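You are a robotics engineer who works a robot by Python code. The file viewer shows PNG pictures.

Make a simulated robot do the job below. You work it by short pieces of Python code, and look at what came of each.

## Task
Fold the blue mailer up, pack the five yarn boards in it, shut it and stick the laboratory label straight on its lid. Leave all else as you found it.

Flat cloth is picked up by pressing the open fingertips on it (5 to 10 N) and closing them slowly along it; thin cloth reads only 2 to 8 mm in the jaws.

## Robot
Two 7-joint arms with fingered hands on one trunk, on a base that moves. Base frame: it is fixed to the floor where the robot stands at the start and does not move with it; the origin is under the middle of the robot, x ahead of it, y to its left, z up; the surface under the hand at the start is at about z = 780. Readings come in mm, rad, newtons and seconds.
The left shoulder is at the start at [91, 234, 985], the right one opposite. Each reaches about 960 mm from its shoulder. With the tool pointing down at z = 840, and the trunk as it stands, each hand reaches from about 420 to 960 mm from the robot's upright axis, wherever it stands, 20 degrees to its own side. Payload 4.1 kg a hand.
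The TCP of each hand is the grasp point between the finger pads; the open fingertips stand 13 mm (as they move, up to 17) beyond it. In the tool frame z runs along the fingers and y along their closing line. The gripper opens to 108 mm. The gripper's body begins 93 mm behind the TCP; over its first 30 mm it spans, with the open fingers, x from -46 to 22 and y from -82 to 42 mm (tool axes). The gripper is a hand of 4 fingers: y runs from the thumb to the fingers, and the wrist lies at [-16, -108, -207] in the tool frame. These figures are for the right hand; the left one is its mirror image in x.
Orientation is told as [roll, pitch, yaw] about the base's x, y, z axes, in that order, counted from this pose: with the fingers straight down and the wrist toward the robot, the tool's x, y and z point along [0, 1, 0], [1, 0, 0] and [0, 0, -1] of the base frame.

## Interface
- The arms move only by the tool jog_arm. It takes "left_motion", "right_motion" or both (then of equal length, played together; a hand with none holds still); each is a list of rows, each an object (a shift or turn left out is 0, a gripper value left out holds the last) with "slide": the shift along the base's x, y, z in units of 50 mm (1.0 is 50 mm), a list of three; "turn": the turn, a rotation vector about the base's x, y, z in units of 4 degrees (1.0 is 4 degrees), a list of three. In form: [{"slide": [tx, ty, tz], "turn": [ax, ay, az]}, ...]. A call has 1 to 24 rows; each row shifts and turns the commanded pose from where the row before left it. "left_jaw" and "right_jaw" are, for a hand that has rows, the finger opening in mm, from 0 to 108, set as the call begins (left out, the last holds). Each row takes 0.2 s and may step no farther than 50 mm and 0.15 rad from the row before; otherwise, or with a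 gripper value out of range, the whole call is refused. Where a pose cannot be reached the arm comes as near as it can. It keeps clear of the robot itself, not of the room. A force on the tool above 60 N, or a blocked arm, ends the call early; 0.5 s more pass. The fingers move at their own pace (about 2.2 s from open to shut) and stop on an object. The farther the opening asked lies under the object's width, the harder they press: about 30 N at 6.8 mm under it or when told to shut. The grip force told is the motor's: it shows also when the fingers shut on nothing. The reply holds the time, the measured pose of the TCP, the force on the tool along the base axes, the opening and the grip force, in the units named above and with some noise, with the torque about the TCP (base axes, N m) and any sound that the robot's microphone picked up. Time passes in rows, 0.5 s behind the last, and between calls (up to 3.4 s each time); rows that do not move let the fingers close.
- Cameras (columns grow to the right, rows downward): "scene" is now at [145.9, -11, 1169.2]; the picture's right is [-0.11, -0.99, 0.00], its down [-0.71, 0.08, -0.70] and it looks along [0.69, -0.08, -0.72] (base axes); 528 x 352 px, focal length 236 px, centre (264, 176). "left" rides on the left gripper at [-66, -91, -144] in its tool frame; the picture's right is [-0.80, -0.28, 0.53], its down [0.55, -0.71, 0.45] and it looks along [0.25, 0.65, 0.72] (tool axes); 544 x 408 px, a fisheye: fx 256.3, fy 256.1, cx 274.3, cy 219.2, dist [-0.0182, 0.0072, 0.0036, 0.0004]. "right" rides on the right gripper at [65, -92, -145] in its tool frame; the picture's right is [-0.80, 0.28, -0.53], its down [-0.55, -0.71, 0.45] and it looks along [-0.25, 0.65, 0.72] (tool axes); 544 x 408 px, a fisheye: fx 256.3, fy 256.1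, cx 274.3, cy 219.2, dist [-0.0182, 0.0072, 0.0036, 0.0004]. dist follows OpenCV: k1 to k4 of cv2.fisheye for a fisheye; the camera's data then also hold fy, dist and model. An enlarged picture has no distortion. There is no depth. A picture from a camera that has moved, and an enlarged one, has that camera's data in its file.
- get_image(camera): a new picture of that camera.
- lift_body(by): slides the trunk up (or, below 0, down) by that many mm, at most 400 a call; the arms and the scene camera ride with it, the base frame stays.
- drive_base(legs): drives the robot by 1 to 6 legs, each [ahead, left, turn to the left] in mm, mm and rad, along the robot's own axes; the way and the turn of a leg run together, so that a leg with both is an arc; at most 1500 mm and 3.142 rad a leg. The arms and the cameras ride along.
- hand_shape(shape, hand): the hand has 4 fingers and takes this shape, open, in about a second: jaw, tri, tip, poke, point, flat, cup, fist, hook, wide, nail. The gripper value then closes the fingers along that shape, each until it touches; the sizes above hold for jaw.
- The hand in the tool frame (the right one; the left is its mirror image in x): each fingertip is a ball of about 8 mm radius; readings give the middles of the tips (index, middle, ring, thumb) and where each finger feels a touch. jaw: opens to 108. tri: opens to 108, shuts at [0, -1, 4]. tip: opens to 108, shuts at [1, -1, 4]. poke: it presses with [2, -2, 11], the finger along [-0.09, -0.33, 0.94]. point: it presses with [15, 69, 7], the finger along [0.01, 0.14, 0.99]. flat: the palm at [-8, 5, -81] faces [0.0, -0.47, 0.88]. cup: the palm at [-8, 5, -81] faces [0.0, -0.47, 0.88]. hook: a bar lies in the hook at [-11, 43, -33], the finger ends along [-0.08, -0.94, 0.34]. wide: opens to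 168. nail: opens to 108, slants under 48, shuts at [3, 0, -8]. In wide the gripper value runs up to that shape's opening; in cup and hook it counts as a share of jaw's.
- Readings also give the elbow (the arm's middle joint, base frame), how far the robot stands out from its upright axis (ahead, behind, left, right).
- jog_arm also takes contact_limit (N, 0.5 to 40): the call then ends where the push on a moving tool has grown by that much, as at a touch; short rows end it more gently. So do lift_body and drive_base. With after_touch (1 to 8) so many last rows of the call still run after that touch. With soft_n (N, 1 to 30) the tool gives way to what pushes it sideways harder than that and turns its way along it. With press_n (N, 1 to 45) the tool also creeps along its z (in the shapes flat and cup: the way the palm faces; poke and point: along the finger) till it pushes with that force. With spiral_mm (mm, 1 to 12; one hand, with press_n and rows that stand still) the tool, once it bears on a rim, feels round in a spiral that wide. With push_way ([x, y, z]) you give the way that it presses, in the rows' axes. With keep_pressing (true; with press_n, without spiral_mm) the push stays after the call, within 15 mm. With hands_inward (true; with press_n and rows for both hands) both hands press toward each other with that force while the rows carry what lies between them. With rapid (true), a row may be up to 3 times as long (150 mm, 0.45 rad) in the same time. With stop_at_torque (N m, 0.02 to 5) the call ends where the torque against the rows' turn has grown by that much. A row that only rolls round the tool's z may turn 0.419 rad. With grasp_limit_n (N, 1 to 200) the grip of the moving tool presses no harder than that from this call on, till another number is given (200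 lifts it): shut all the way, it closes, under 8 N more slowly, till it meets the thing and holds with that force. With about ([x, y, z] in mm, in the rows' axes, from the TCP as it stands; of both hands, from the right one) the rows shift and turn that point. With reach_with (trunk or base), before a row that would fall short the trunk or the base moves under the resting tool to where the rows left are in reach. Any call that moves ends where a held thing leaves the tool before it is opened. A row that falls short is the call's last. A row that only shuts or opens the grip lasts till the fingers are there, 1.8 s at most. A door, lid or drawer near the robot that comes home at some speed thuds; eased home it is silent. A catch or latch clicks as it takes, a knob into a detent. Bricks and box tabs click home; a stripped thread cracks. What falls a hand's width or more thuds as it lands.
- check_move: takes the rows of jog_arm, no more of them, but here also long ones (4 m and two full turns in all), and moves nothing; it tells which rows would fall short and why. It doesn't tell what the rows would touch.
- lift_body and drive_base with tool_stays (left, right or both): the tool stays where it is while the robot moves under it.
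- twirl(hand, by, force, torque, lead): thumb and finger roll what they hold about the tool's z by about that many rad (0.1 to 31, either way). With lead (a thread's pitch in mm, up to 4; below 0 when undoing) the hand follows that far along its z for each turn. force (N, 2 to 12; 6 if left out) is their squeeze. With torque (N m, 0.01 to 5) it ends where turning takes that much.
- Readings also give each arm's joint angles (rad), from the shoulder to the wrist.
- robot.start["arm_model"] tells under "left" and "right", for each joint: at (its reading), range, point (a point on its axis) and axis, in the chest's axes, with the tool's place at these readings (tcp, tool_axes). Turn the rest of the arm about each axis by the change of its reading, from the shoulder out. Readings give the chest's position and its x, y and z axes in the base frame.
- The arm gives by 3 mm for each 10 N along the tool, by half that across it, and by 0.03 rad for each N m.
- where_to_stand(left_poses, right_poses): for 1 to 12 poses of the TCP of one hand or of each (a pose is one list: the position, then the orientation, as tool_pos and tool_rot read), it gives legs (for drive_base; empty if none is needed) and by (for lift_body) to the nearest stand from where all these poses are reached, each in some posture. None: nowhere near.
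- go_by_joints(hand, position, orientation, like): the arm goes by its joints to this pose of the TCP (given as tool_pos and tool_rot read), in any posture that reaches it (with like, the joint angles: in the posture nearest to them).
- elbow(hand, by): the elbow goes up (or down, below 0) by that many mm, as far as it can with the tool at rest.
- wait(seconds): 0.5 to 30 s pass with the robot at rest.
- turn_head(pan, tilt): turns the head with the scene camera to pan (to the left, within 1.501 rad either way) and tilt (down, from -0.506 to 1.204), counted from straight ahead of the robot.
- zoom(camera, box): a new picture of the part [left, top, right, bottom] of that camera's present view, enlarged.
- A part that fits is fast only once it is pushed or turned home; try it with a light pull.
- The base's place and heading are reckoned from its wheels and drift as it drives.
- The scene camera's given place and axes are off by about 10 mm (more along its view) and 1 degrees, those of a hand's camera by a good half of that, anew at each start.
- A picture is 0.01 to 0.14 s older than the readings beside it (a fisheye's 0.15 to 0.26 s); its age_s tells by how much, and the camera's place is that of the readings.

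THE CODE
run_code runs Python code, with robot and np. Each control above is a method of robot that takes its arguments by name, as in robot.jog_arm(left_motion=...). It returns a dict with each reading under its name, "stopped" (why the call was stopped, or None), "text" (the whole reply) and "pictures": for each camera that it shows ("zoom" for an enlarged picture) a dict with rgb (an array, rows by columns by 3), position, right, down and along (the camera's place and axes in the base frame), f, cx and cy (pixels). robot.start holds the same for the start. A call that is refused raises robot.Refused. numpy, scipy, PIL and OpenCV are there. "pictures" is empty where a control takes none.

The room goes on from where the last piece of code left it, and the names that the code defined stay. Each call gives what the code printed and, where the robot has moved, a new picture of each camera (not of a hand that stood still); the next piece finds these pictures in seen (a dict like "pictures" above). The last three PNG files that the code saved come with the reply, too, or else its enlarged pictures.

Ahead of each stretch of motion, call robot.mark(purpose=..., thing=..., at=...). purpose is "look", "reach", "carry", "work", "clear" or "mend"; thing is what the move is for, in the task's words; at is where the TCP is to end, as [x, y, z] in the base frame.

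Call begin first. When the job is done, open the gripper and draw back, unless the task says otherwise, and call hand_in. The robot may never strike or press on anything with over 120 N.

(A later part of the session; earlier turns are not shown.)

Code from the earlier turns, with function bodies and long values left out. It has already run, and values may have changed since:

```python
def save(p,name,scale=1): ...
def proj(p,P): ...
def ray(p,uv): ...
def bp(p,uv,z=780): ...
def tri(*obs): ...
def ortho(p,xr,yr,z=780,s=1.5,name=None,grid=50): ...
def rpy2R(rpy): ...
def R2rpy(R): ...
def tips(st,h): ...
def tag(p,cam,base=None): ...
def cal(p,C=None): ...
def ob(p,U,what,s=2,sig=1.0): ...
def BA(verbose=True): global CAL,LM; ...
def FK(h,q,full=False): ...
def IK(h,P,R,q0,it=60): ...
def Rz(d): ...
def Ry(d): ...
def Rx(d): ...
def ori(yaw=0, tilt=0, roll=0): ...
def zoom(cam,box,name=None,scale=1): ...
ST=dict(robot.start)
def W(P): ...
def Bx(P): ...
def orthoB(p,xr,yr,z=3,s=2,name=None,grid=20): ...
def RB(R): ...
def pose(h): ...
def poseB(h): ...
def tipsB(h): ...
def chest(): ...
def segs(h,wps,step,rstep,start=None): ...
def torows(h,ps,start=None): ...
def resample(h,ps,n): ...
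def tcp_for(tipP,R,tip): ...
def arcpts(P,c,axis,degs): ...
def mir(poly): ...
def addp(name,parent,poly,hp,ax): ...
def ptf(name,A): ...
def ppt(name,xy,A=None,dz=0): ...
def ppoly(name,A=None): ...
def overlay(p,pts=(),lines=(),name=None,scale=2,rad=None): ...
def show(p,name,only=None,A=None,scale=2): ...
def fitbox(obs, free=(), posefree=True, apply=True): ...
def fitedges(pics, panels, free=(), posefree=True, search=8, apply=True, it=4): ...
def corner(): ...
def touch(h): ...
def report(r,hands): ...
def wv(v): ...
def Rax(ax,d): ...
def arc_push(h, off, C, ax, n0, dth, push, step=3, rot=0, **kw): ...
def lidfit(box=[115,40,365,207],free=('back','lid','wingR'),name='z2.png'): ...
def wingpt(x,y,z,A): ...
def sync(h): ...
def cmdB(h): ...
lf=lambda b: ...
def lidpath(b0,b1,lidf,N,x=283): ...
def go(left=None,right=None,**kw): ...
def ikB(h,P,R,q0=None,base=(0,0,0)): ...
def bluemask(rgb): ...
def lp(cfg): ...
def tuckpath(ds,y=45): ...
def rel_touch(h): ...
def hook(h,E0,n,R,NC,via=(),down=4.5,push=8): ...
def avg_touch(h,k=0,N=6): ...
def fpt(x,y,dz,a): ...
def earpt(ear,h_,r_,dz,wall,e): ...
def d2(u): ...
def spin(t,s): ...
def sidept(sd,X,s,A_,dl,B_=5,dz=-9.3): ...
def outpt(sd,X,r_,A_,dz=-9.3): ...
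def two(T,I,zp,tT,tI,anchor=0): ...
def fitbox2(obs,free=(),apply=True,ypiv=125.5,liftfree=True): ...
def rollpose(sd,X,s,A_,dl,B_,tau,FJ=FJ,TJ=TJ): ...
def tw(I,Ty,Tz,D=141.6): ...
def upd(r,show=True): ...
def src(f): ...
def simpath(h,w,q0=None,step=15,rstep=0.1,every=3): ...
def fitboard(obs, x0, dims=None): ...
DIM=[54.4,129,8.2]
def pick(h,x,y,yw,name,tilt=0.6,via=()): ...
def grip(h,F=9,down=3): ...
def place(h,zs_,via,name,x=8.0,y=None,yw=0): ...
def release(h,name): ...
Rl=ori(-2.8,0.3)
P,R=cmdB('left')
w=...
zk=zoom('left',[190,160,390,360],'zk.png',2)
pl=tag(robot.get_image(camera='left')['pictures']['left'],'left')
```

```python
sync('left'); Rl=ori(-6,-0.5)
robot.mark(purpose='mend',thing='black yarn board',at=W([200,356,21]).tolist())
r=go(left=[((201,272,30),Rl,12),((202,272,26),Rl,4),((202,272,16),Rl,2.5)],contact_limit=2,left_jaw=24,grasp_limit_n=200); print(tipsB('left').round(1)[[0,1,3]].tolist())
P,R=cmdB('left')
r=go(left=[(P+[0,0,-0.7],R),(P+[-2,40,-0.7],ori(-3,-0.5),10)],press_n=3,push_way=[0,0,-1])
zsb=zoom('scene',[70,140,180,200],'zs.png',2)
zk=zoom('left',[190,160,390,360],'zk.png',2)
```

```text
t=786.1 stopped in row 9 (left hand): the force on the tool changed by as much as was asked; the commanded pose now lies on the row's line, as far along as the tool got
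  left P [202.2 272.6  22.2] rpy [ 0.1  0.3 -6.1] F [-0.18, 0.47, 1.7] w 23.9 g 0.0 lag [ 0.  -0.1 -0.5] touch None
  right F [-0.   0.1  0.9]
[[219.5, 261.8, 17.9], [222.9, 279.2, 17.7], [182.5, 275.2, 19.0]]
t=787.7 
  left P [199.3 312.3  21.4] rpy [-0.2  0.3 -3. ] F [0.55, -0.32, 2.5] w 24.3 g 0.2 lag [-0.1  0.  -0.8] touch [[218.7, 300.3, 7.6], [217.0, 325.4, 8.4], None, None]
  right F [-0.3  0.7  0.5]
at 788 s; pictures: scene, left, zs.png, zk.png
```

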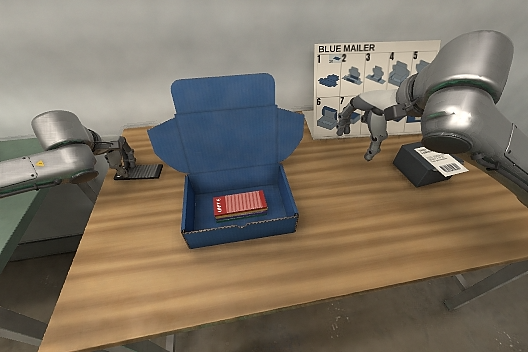

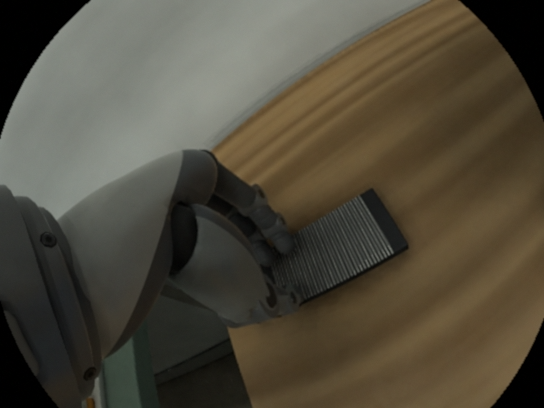

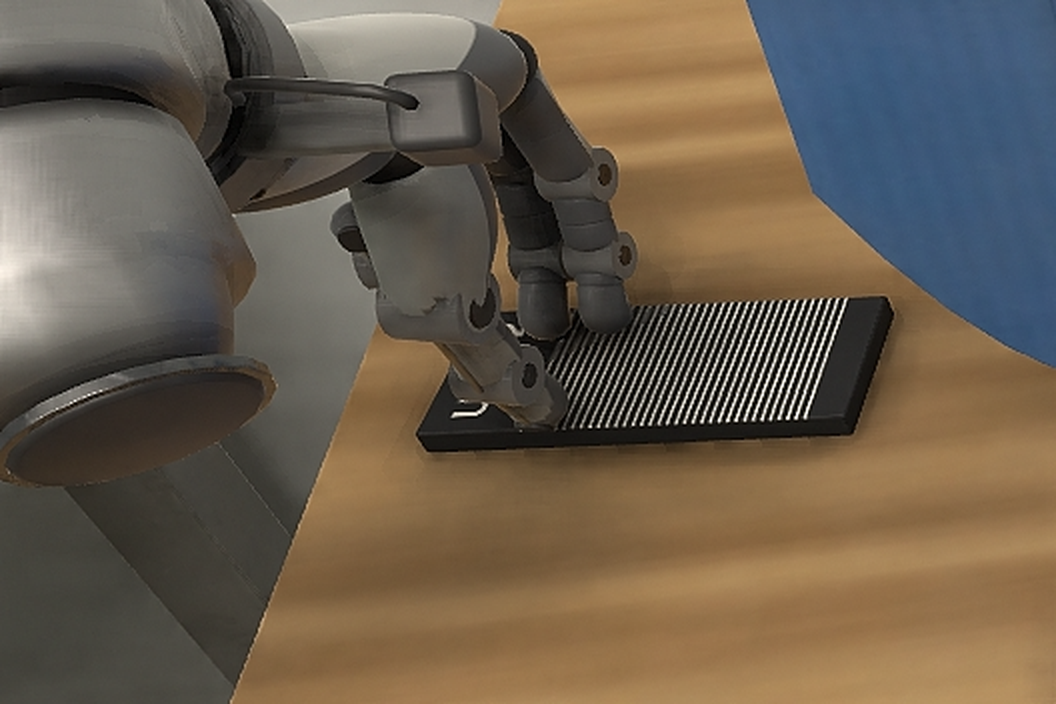

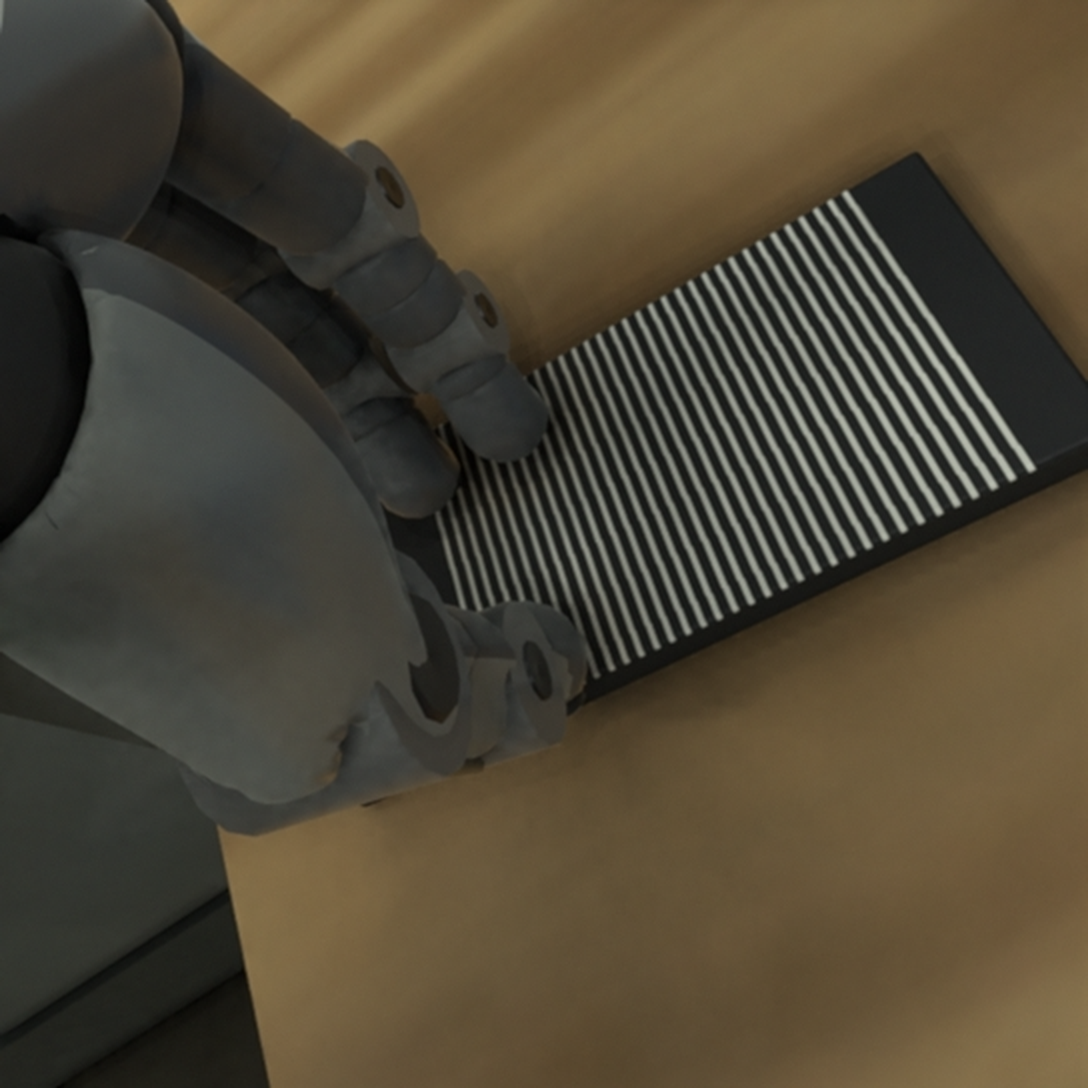

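```python
sync('left'); Rl=ori(-6,0.3)
robot.mark(purpose='mend',thing='black yarn board',at=W([203,409,13]).tolist())
r=go(left=[((204,320,27),Rl,5),((207,327,26),Rl,4)],hold=1,left_jaw=68,quiet=True); sync('left')
r=go(left=[((207.5,327,18),Rl,4),((207.5,327,7),Rl,2.2)],contact_limit=2); print(tipsB('left').round(1)[[0,1,3]].tolist())
r=grip('left',F=6,down=2.5)
P,R=poseB('left'); sync('left')
if 44<r['left_width']<62:
    r=go(left=[(P+[0,3,0.3],R),(P+[-4,44,0.3],ori(-3,0.3),11),(P+[-8,82,0.3],ori(0,0.3),10)])
    print(ST['left_fingertips'],ST.get('left_touch'))
zsb=zoom('scene',[60,140,170,200],'zs.png',2)
zk=zoom('left',[190,160,430,400],'zk.png',2)
```

```text
t=791.6 stopped in row 8 (left hand): the force on the tool changed by as much as was asked; the commanded pose now lies on the row's line, as far along as the tool got
  left P [209.8 325.9  13. ] rpy [ 0.1 -0.2 -6. ] F [-0.04, 0.09, 0.2] w 68.7 g 0.1 lag [0. 0. 0.] touch [None, [253.2, 335.1, -0.0], None, None]
  right F [0.1 0.5 0.2]
[[250.1, 313.0, 8.7], [253.3, 331.7, 9.5], [168.7, 334.2, 9.9]]
t=794.0 
  left P [209.7 325.4  13. ] rpy [ 0.  -0.2 -6. ] F [0.17, 0.34, 2.57] w 49.9 g 5.8 lag [-0.  -0.1 -0.8] touch [[236.0, 311.8, 5.6], [234.9, 333.6, 9.1], None, [181.3, 331.0, 8.7]]
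  right F [-0.1 -0.1  0. ]
[[239.9, 313.5, 9.5], [241.1, 331.4, 8.5], [174.3, 331.9, 10.2]] [[-8.7, 31.3, 3.6], [9.2, 30.6, 4.6], [27.0, -5.8, -70.2], [2.7, -35.9, 2.7]] [[-10.8, 27.6, 7.5], [10.8, 24.2, 4.0], None, [2.5, -28.8, 4.2]]
t=796.2 
  left P [201.1 407.7  13.8] rpy [ 0.1 -0.2  0. ] F [1.06, -0.24, -1.1] w 50.2 g 5.7 lag [ 0.6 -0.3 -0.5] touch [[225.8, 398.8, 10.0], [226.1, 417.4, 10.3], None, [171.0, 410.9, 9.9]]
  right F [ 0.7 -0.4  0.5]
[[-10.5, 31.9, 3.6], [9.2, 30.6, 4.6], [26.8, -4.7, -71.5], [2.7, -35.9, 2.7]] [[-8.9, 24.7, 3.9], [9.7, 25.0, 3.6], None, [3.2, -30.1, 3.8]]
at 796 s; pictures: scene, left, zs.png, zk.png
```

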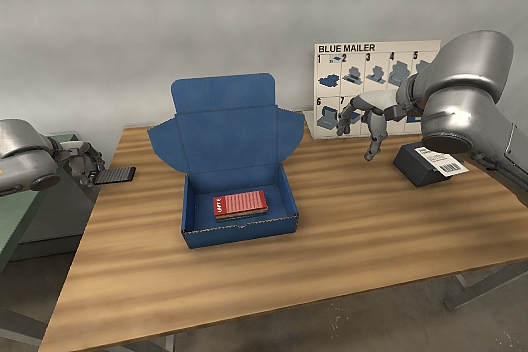

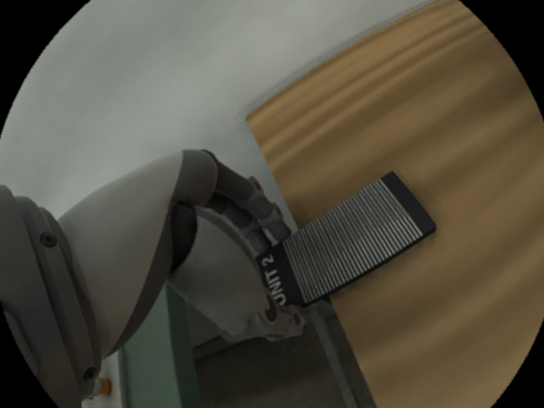

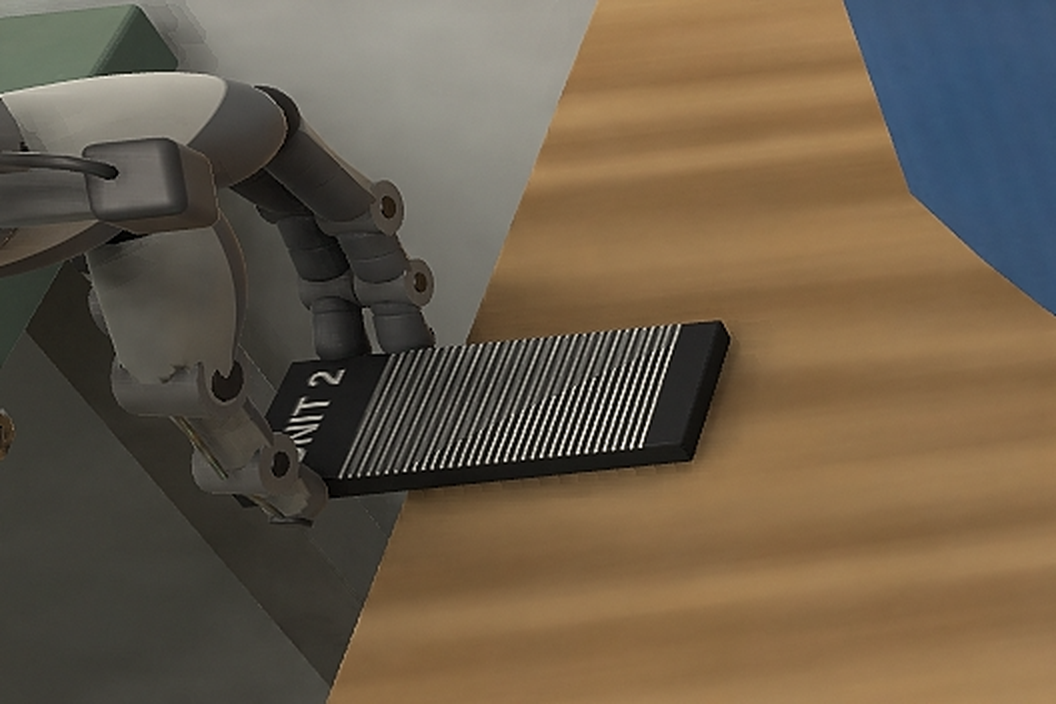

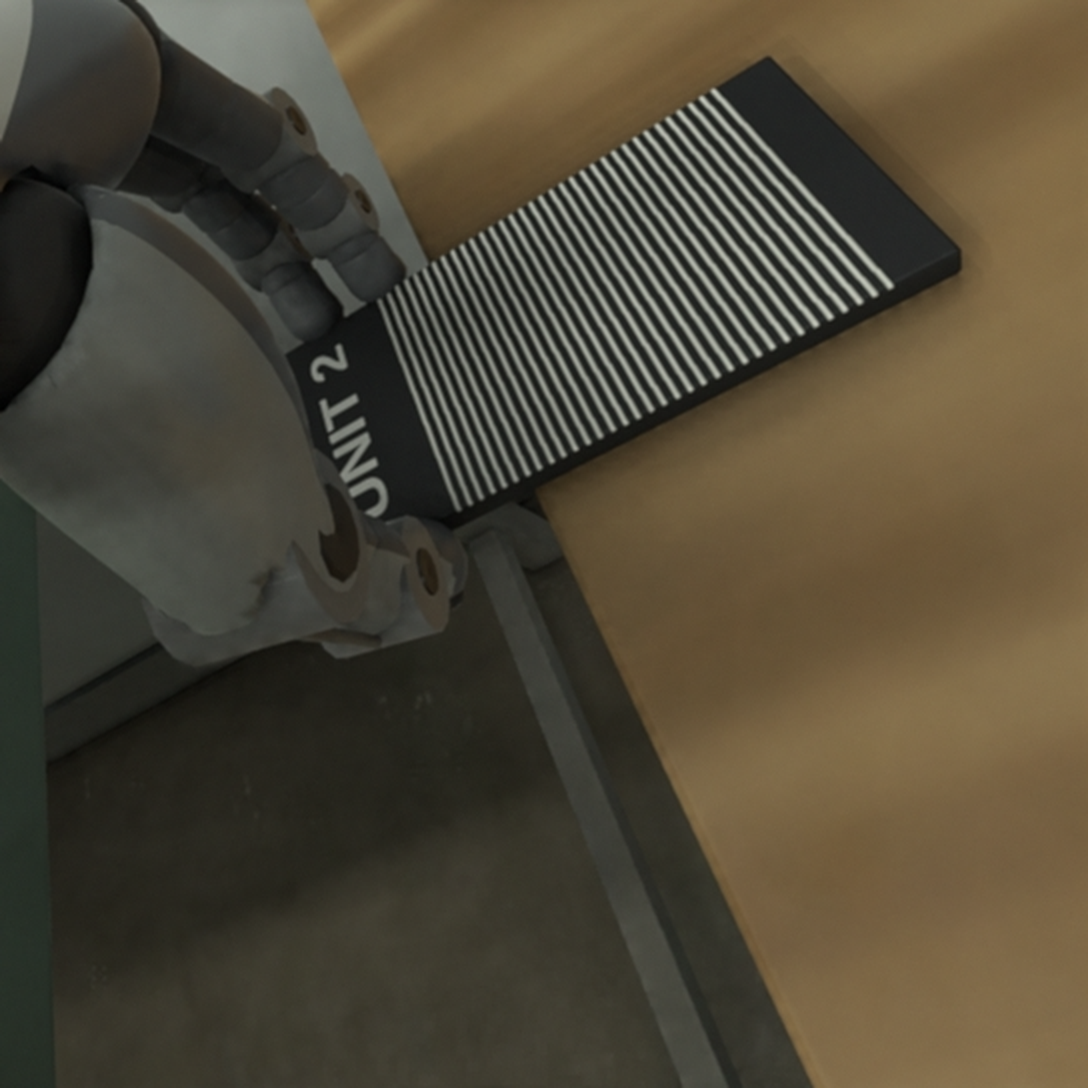

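```python
sync('left'); Rl=ori(0,0.3)
r=go(left=[((200,408,13.3),Rl)],hold=2,left_jaw=66,grasp_limit_n=200,quiet=True)
r=go(left=[((199,410.5,13),Rl),((199,410.5,7.8),Rl,2)],contact_limit=2); print(tipsB('left').round(1)[[0,1,3]].tolist())
if not r['stopped']:
    r=go(left=[((199,410.5,7.8),Rl)],hold=5,left_jaw=0,grasp_limit_n=13); print(ST['left_fingertips'],ST.get('left_touch'))
    P,R=cmdB('left')
    if 44<r['left_width']<62:
        robot.mark(purpose='carry',thing='black yarn board',at=W([5,44,46]).tolist())
        r=go(left=[(P+[0,0,14],R,4),(P+[-8,-30,26],R,12),((150,335,42),R,22)]); print(ST['left_fingertips'],ST.get('left_touch'))
zsb=zoom('scene',[60,130,190,200],'zs.png',2)
zk=zoom('left',[200,150,460,410],'zk.png',2)
```

```text
t=798.5 
  left P [198.5 410.9   5.2] rpy [ 0.1 -0.2  0. ] F [-0.3, 1.06, -0.5] w 65.0 g 0.0 lag [ 0.5 -0.4  2.6] touch None
  right F [ 0.5 -0.7  0.2]
[[239.1, 401.3, 1.7], [238.1, 420.6, 1.4], [157.9, 414.7, 2.3]]
t=800.6 
  left P [198.6 410.9   5.5] rpy [ 0.1 -0.2  0. ] F [0.22, -0.01, 0.19] w 48.3 g 13.0 lag [ 0.4 -0.4  2.3] touch [[224.5, 401.6, 1.1], [225.6, 421.3, 1.0], None, [170.0, 414.0, 2.5]]
  right F [ 0.   0.2 -0.2]
[[-9.2, 30.6, 3.6], [10.1, 31.5, 4.7], [27.0, -5.4, -70.8], [3.3, -33.6, 2.8]] [[-9.3, 25.9, 4.5], [10.4, 27.0, 4.6], None, [3.2, -28.6, 2.9]]
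t=803.2 
  left P [150.  334.8  41.1] rpy [ 0.1 -0.3  0.1] F [-0.28, -0.11, 0.1] w 48.6 g 13.0 lag [0.  0.2 0.9] touch [[176.5, 325.4, 37.3], [176.8, 344.3, 37.1], None, [121.0, 337.8, 38.3]]
  right F [-0.8 -0.2  0.4]
[[-9.9, 32.1, 3.8], [9.7, 32.3, 4.3], [27.6, -4.4, -70.5], [3.5, -35.0, 2.4]] [[-9.4, 26.5, 3.9], [9.5, 26.8, 4.2], None, [3.1, -29.0, 2.6]]
Traceback (most recent call last):
  File "code231", line 11, in <module>
    zk=zoom('left',[200,150,460,410],'zk.png',2)
  File "code11", line 4, in zoom
    z=robot.zoom(camera=cam,box=box)['pictures']['zoom']; tag(z,cam,base)
      ~~~~~~~~~~^^^^^^^^^^^^^^^^^^^^
Refused: 410 is not a number from 0 to 408
at 803 s; pictures: scene, left, zs.png
```

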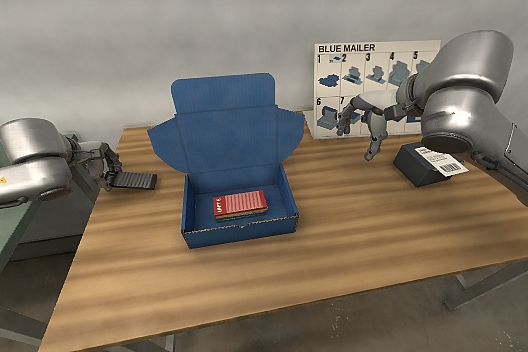

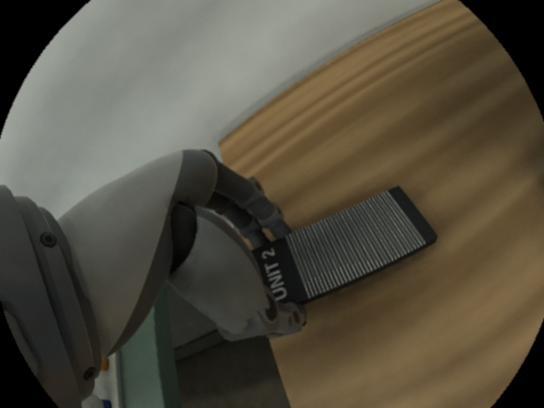

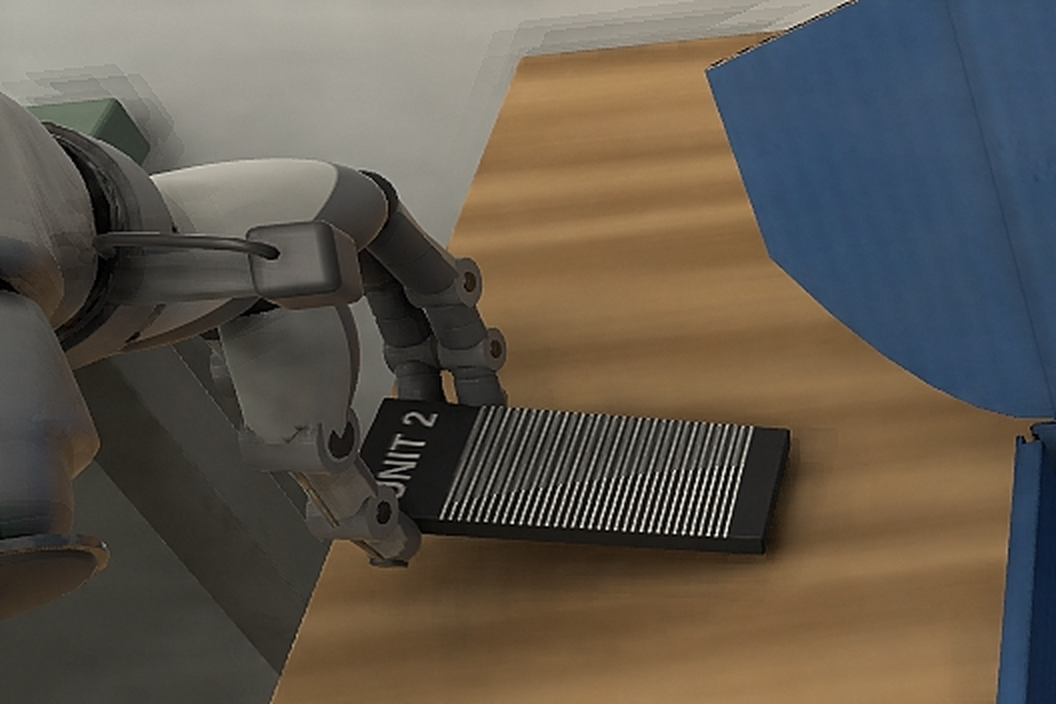

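```python
zk=zoom('left',[220,150,460,390],'zk.png',2)
zsb=zoom('scene',[85,150,175,210],'zs.png',2)
print(ST['left_fingertips'],ST.get('left_touch'))
```

```text
[[-9.9, 32.1, 3.8], [9.7, 32.3, 4.3], [27.6, -4.4, -70.5], [3.5, -35.0, 2.4]] [[-9.4, 26.5, 3.9], [9.5, 26.8, 4.2], None, [3.1, -29.0, 2.6]]
at 803 s; pictures: zk.png, zs.png
```

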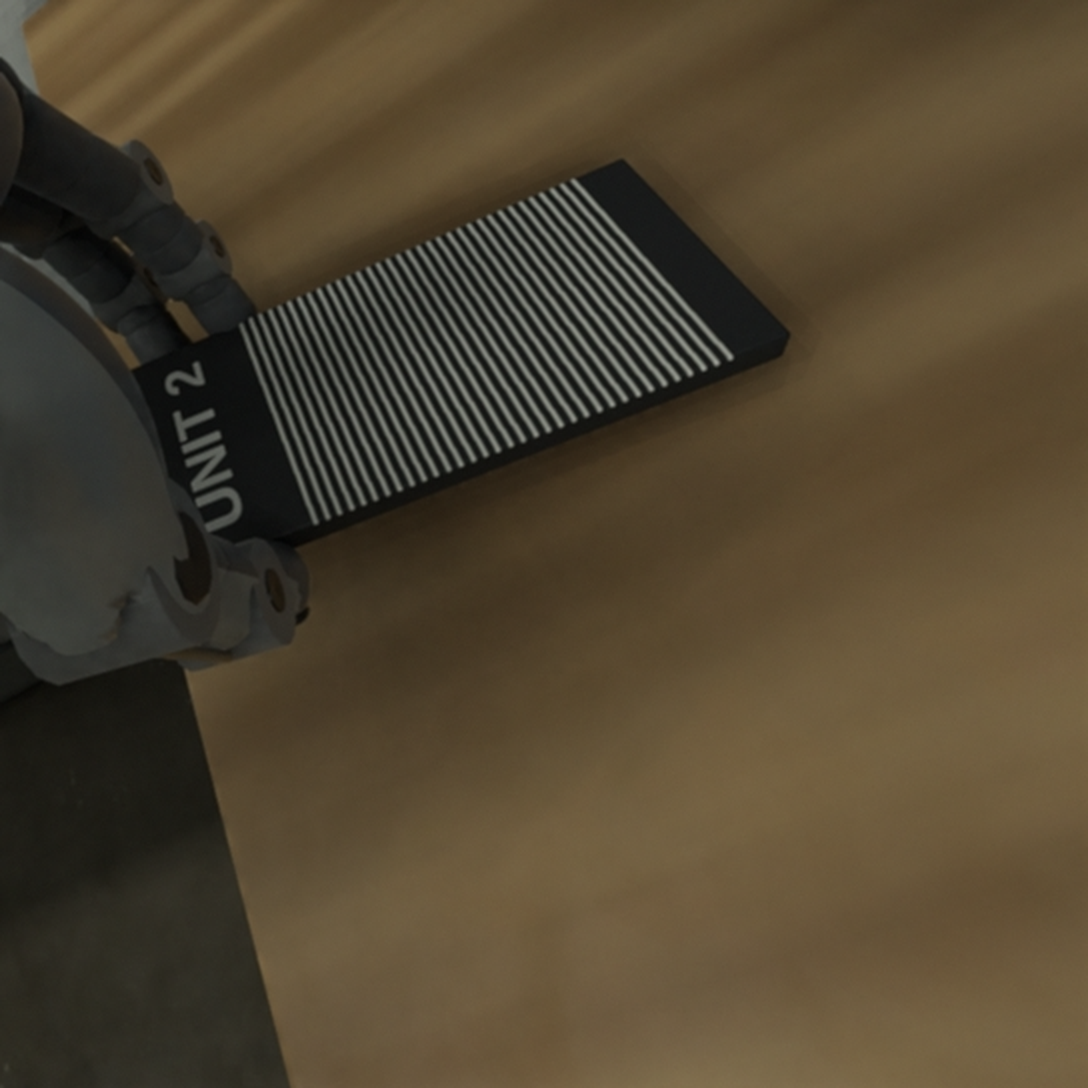

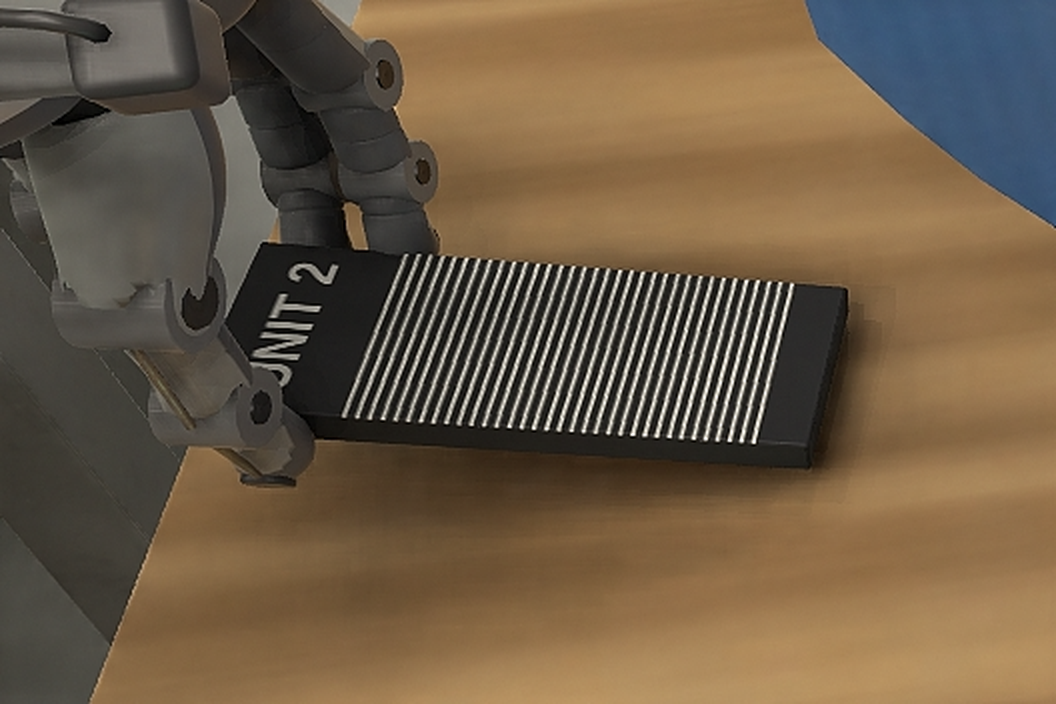

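```python
for a,b in [((622,158),(848,288)),((790,333),(808,447)),((783,354),(810,468)),((240,324),(403,254)),((316,525),(344,417))]:
    X,res=tri((cal(zk),np.array(a)/2),(cal(zsb),np.array(b)/2)); print(Bx(X).round(1),np.round(res,1))
```

```text
[171.9 226.7  14.8] [0.9 0.9]
[117.5 228.5  15.6] [1. 1.]
[117.1 230.4   8.6] [0.9 0.9]
[174.  322.2  41.3] [0.3 0.3]
[120.7 323.4  40.8] [0.1 0.1]
at 803 s; pictures: none, as the robot has not moved
```

```python
r=upd(robot.wait(seconds=2),False); report(r,['left'])
zk2=zoom('left',[220,150,460,390],'zk.png',2)
zsb2=zoom('scene',[85,150,175,210],'zs.png',2)
```

```text
t=805.2 
  left P [150.1 335.1  41.1] rpy [ 0.1 -0.7 -0. ] F [0.13, -0.26, -0.28] w 48.4 g 13.2 lag [-0.1 -0.1  0.9] touch [[175.9, 324.8, 36.7], [176.0, 345.1, 37.7], None, [121.1, 338.4, 37.4]]
  right F [0.1 0.1 0.1]
at 805 s; pictures: scene, zk.png, zs.png
```

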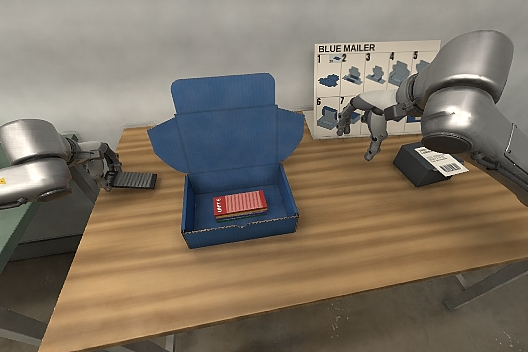

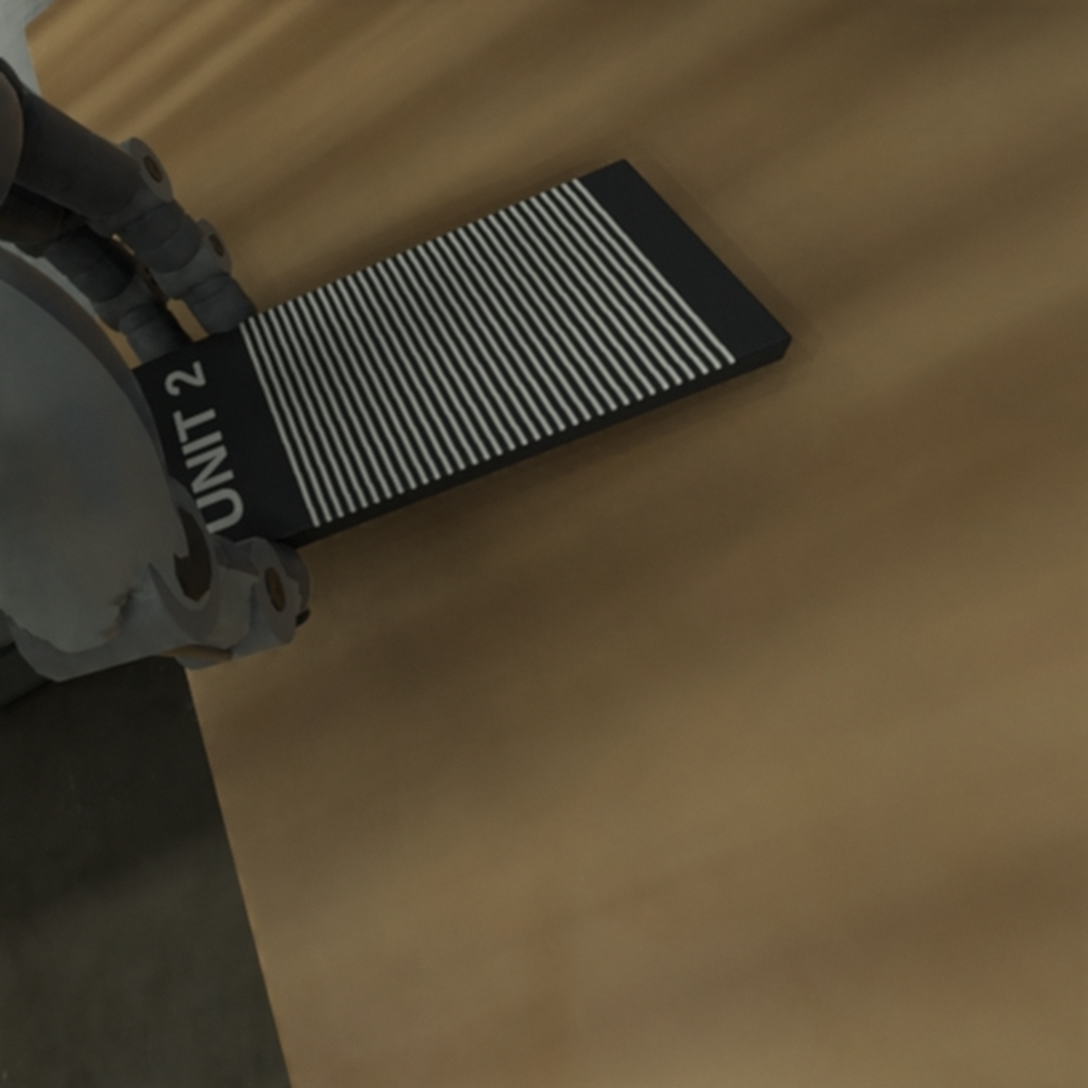

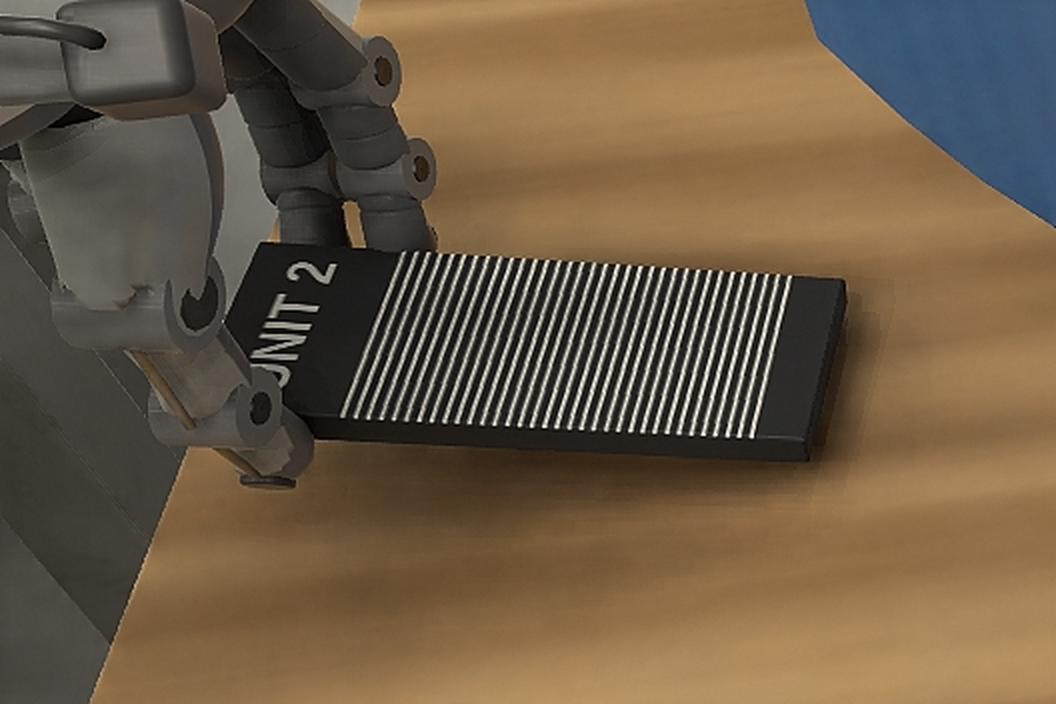

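```python
sync('left'); Rl=ori(0,0.5,-14.5)
w=[((70,320,72),ori(0,0.5,-8),26),((8,290,122),Rl,28),((4,70,124),Rl,34),((6,45,100),Rl,20),((6,44,64),Rl,16)]
robot.mark(purpose='carry',thing='black yarn board',at=W([6,44,42]).tolist())
go(left=w,check=True)
r=go(left=w); print(ST['left_fingertips'],ST.get('left_touch'))
zk=zoom('left',[220,150,460,390],'zk.png',2)
zr=zoom('right',[0,100,150,250],'zr.png',2)
```

```text
20 rows: every row is in reach
left fingertips at the last pose, as now bent (base frame): [[665.0, 239.0, 843.0], [673.0, 256.0, 838.0], [652.0, 302.0, 906.0], [608.0, 274.0, 840.0]]
t=811.5 
  left P [ 5.5 43.3 64.3] rpy [-14.6  -0.2   0.1] F [-0.42, 0.27, -0.6] w 48.6 g 12.6 lag [ 0.5  0.7 -0.3] touch [[31.4, 32.7, 62.7], [33.0, 50.8, 58.6], None, [-23.6, 44.7, 60.9]]
  right F [-0.1  0.6 -0.5]
[[-9.9, 32.1, 3.8], [9.3, 32.5, 3.9], [27.6, -4.4, -70.5], [3.0, -33.8, 3.4]] [[-9.9, 25.9, 4.3], [8.6, 27.5, 3.7], None, [2.2, -29.1, 2.8]]
at 812 s; pictures: scene, left, zk.png, zr.png
```

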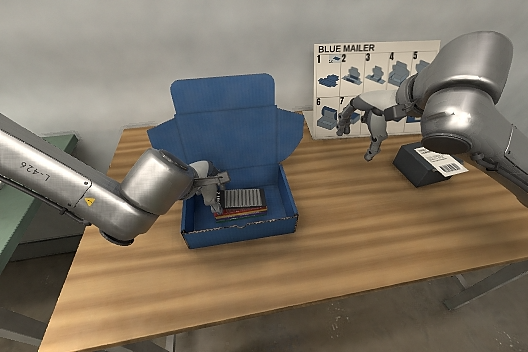

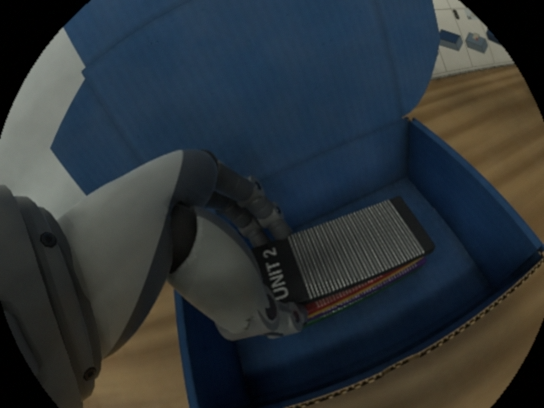

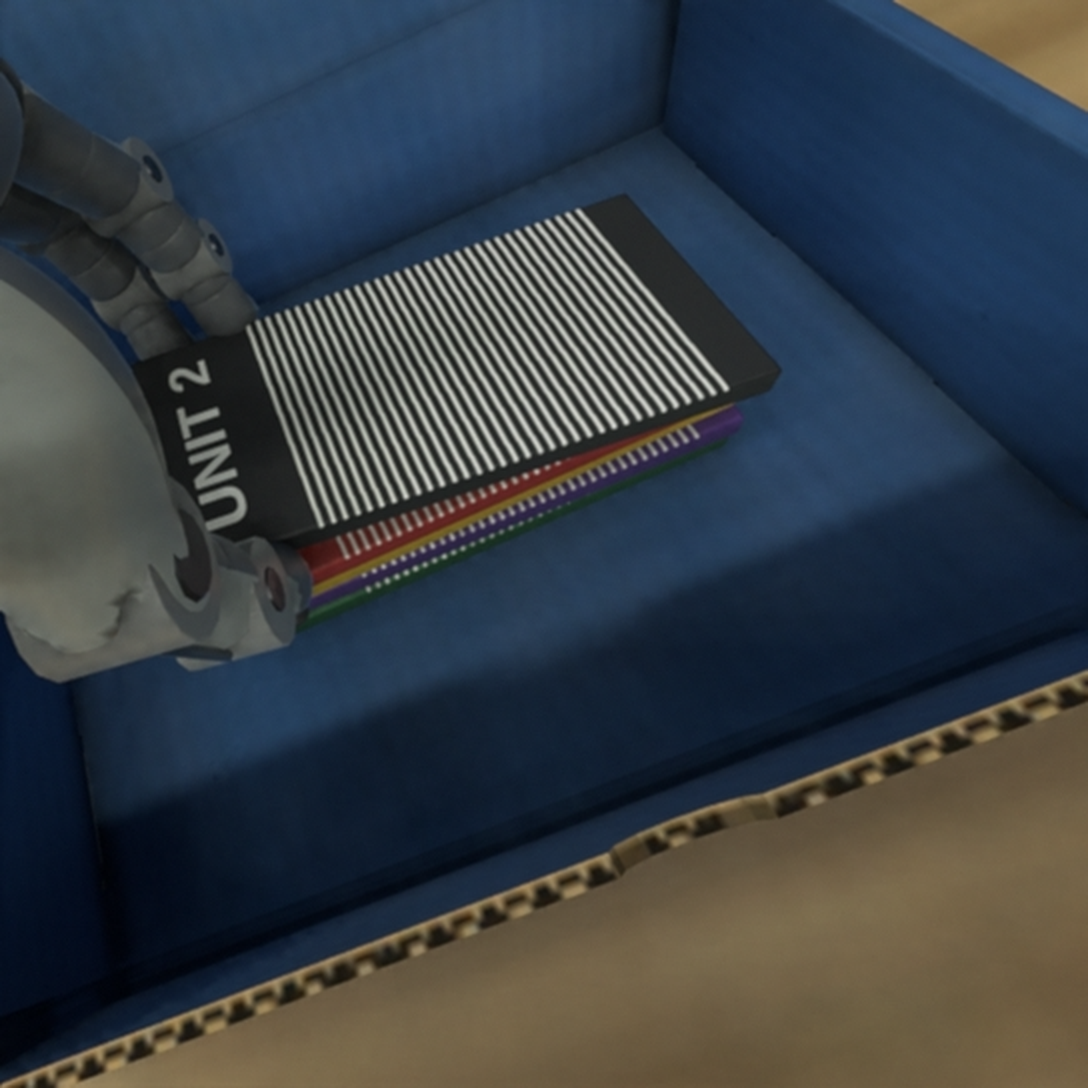

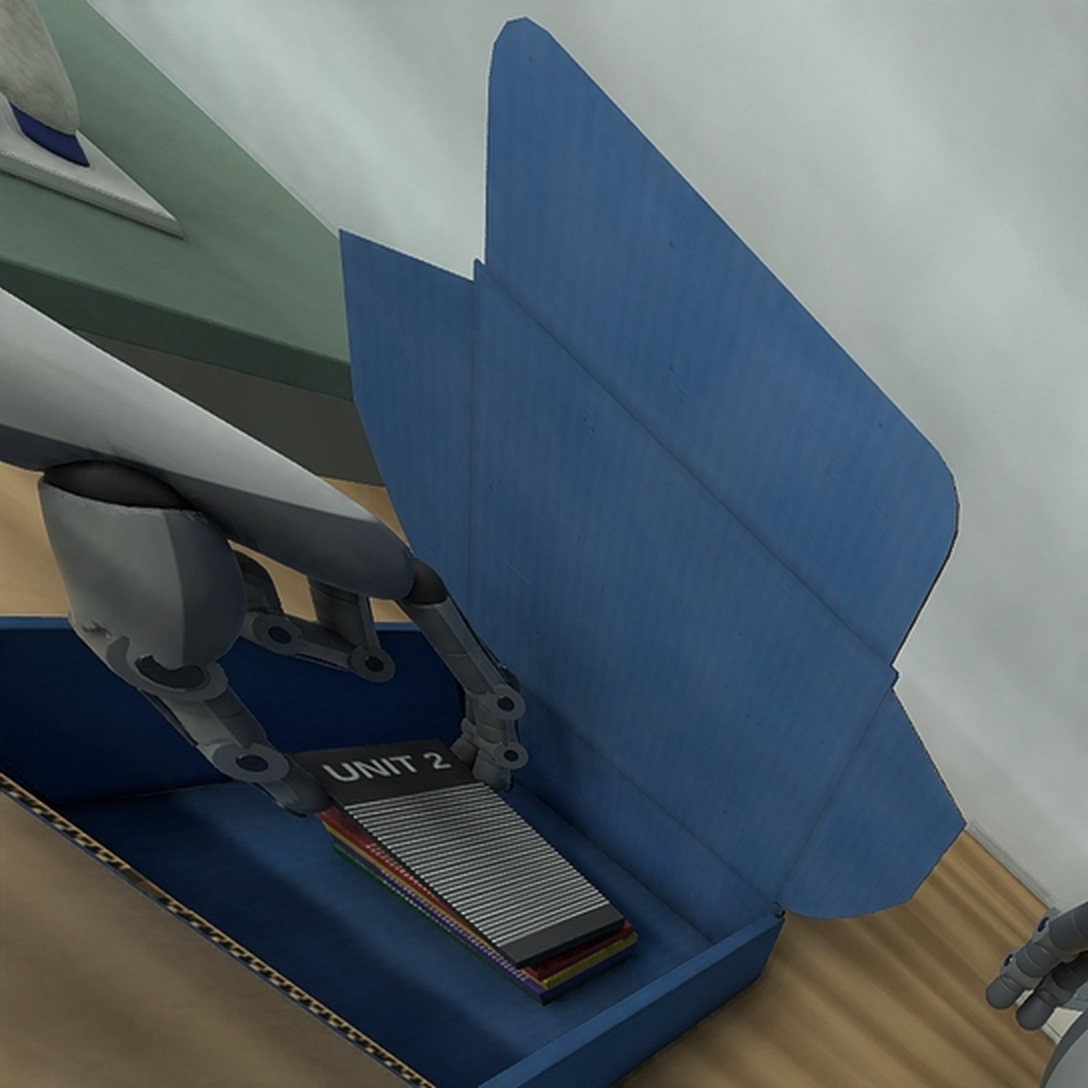

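```python
sync('left')
r=go(left=[((6,44,52),Rl,4),((6,44,38),Rl,2.2)],contact_limit=1.5)
zr=zoom('right',[20,170,110,260],'zr.png',2)
```

```text
t=813.7 stopped in row 9 (left hand): the force on the tool changed by as much as was asked; the commanded pose now lies on the row's line, as far along as the tool got
  left P [ 8.8 44.4 47.5] rpy [-14.6  -0.7   0.2] F [-1.22, 0.39, 0.9] w 48.6 g 13.3 lag [ 0.2 -0.1 -0.3] touch [[34.2, 34.0, 47.2], [35.2, 52.7, 41.2], None, [-19.7, 46.2, 44.0]]
  right F [-1.5 -0.2  0.4]
at 814 s; pictures: scene, left, zr.png
```

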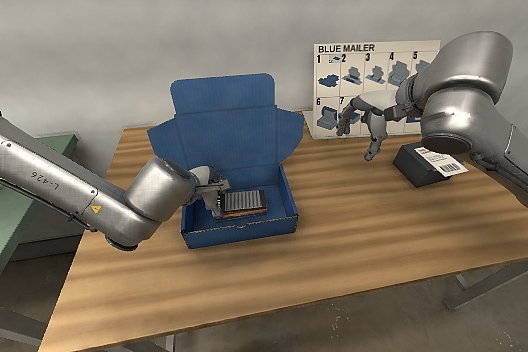

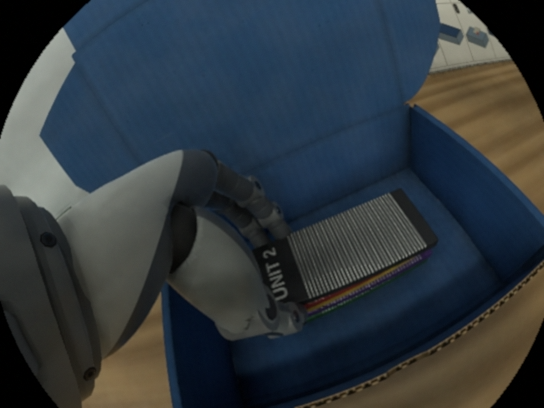

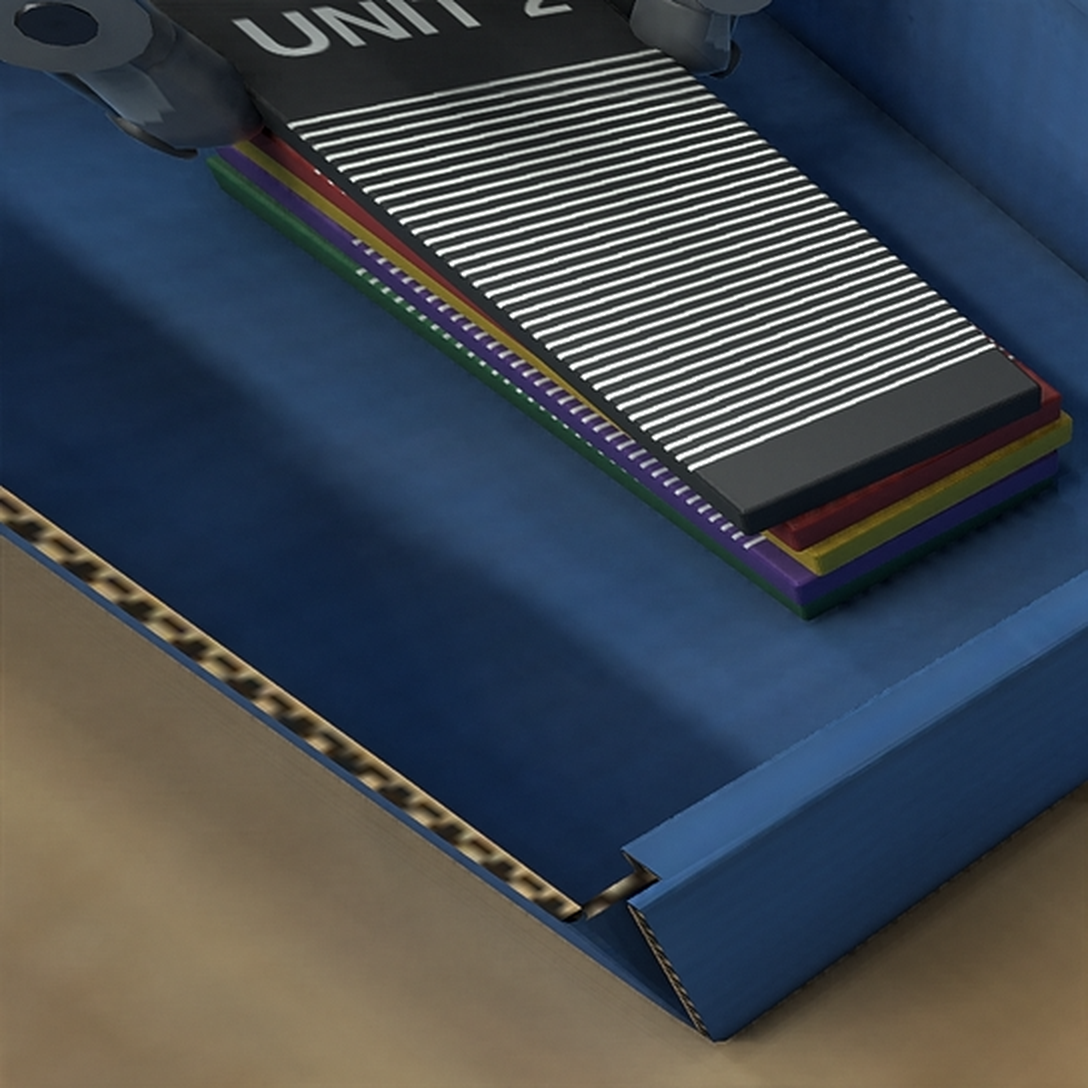

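```python
sync('left'); P,R=cmdB('left')
robot.mark(purpose='clear',thing='black yarn board',at=W([10,120,140]).tolist())
r=go(left=[(P+[-1,0,0],R)],hold=2,quiet=True,grasp_limit_n=200,left_jaw=70)
r=go(left=[(P+[-2,2,24],R,12),((4,56,112),R,26),((5,150,150),ori(-6,2,-14),36)])
zs=zoom('scene',[160,150,320,260],'zs.png',2)
zr=zoom('right',[0,120,150,270],'zr.png',2)
for h in ('left','right'):
    pts=FK(h,np.array(ST[h+'_joint angles']),True)[3]; cp,cR=chest(); print(h,Bx(pts@cR.T+cp).round().tolist())
print(Bx(chest()[0]),ST['trunk travel left (down, up)'])
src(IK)
```

```text
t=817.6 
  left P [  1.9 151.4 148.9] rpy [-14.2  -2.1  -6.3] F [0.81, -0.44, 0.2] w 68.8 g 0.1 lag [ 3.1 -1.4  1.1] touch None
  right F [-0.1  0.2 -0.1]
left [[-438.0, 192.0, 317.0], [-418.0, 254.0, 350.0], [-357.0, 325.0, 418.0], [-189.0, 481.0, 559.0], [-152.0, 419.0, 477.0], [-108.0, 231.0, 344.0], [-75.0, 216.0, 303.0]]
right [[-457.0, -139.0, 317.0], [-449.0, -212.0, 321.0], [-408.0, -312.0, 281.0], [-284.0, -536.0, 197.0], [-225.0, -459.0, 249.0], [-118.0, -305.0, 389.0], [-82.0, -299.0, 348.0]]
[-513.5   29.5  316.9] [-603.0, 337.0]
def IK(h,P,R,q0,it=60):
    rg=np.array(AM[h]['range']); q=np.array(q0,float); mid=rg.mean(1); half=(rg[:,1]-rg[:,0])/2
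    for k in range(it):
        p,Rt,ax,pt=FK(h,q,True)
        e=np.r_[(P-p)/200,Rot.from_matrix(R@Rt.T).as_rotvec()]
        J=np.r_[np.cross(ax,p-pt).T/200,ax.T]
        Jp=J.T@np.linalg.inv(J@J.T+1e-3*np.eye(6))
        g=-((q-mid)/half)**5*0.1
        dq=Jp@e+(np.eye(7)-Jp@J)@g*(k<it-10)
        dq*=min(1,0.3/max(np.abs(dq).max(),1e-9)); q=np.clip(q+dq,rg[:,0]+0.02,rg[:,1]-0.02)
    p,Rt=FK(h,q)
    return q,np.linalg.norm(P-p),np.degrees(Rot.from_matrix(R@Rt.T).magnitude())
at 818 s; pictures: scene, left, zs.png, zr.png
```

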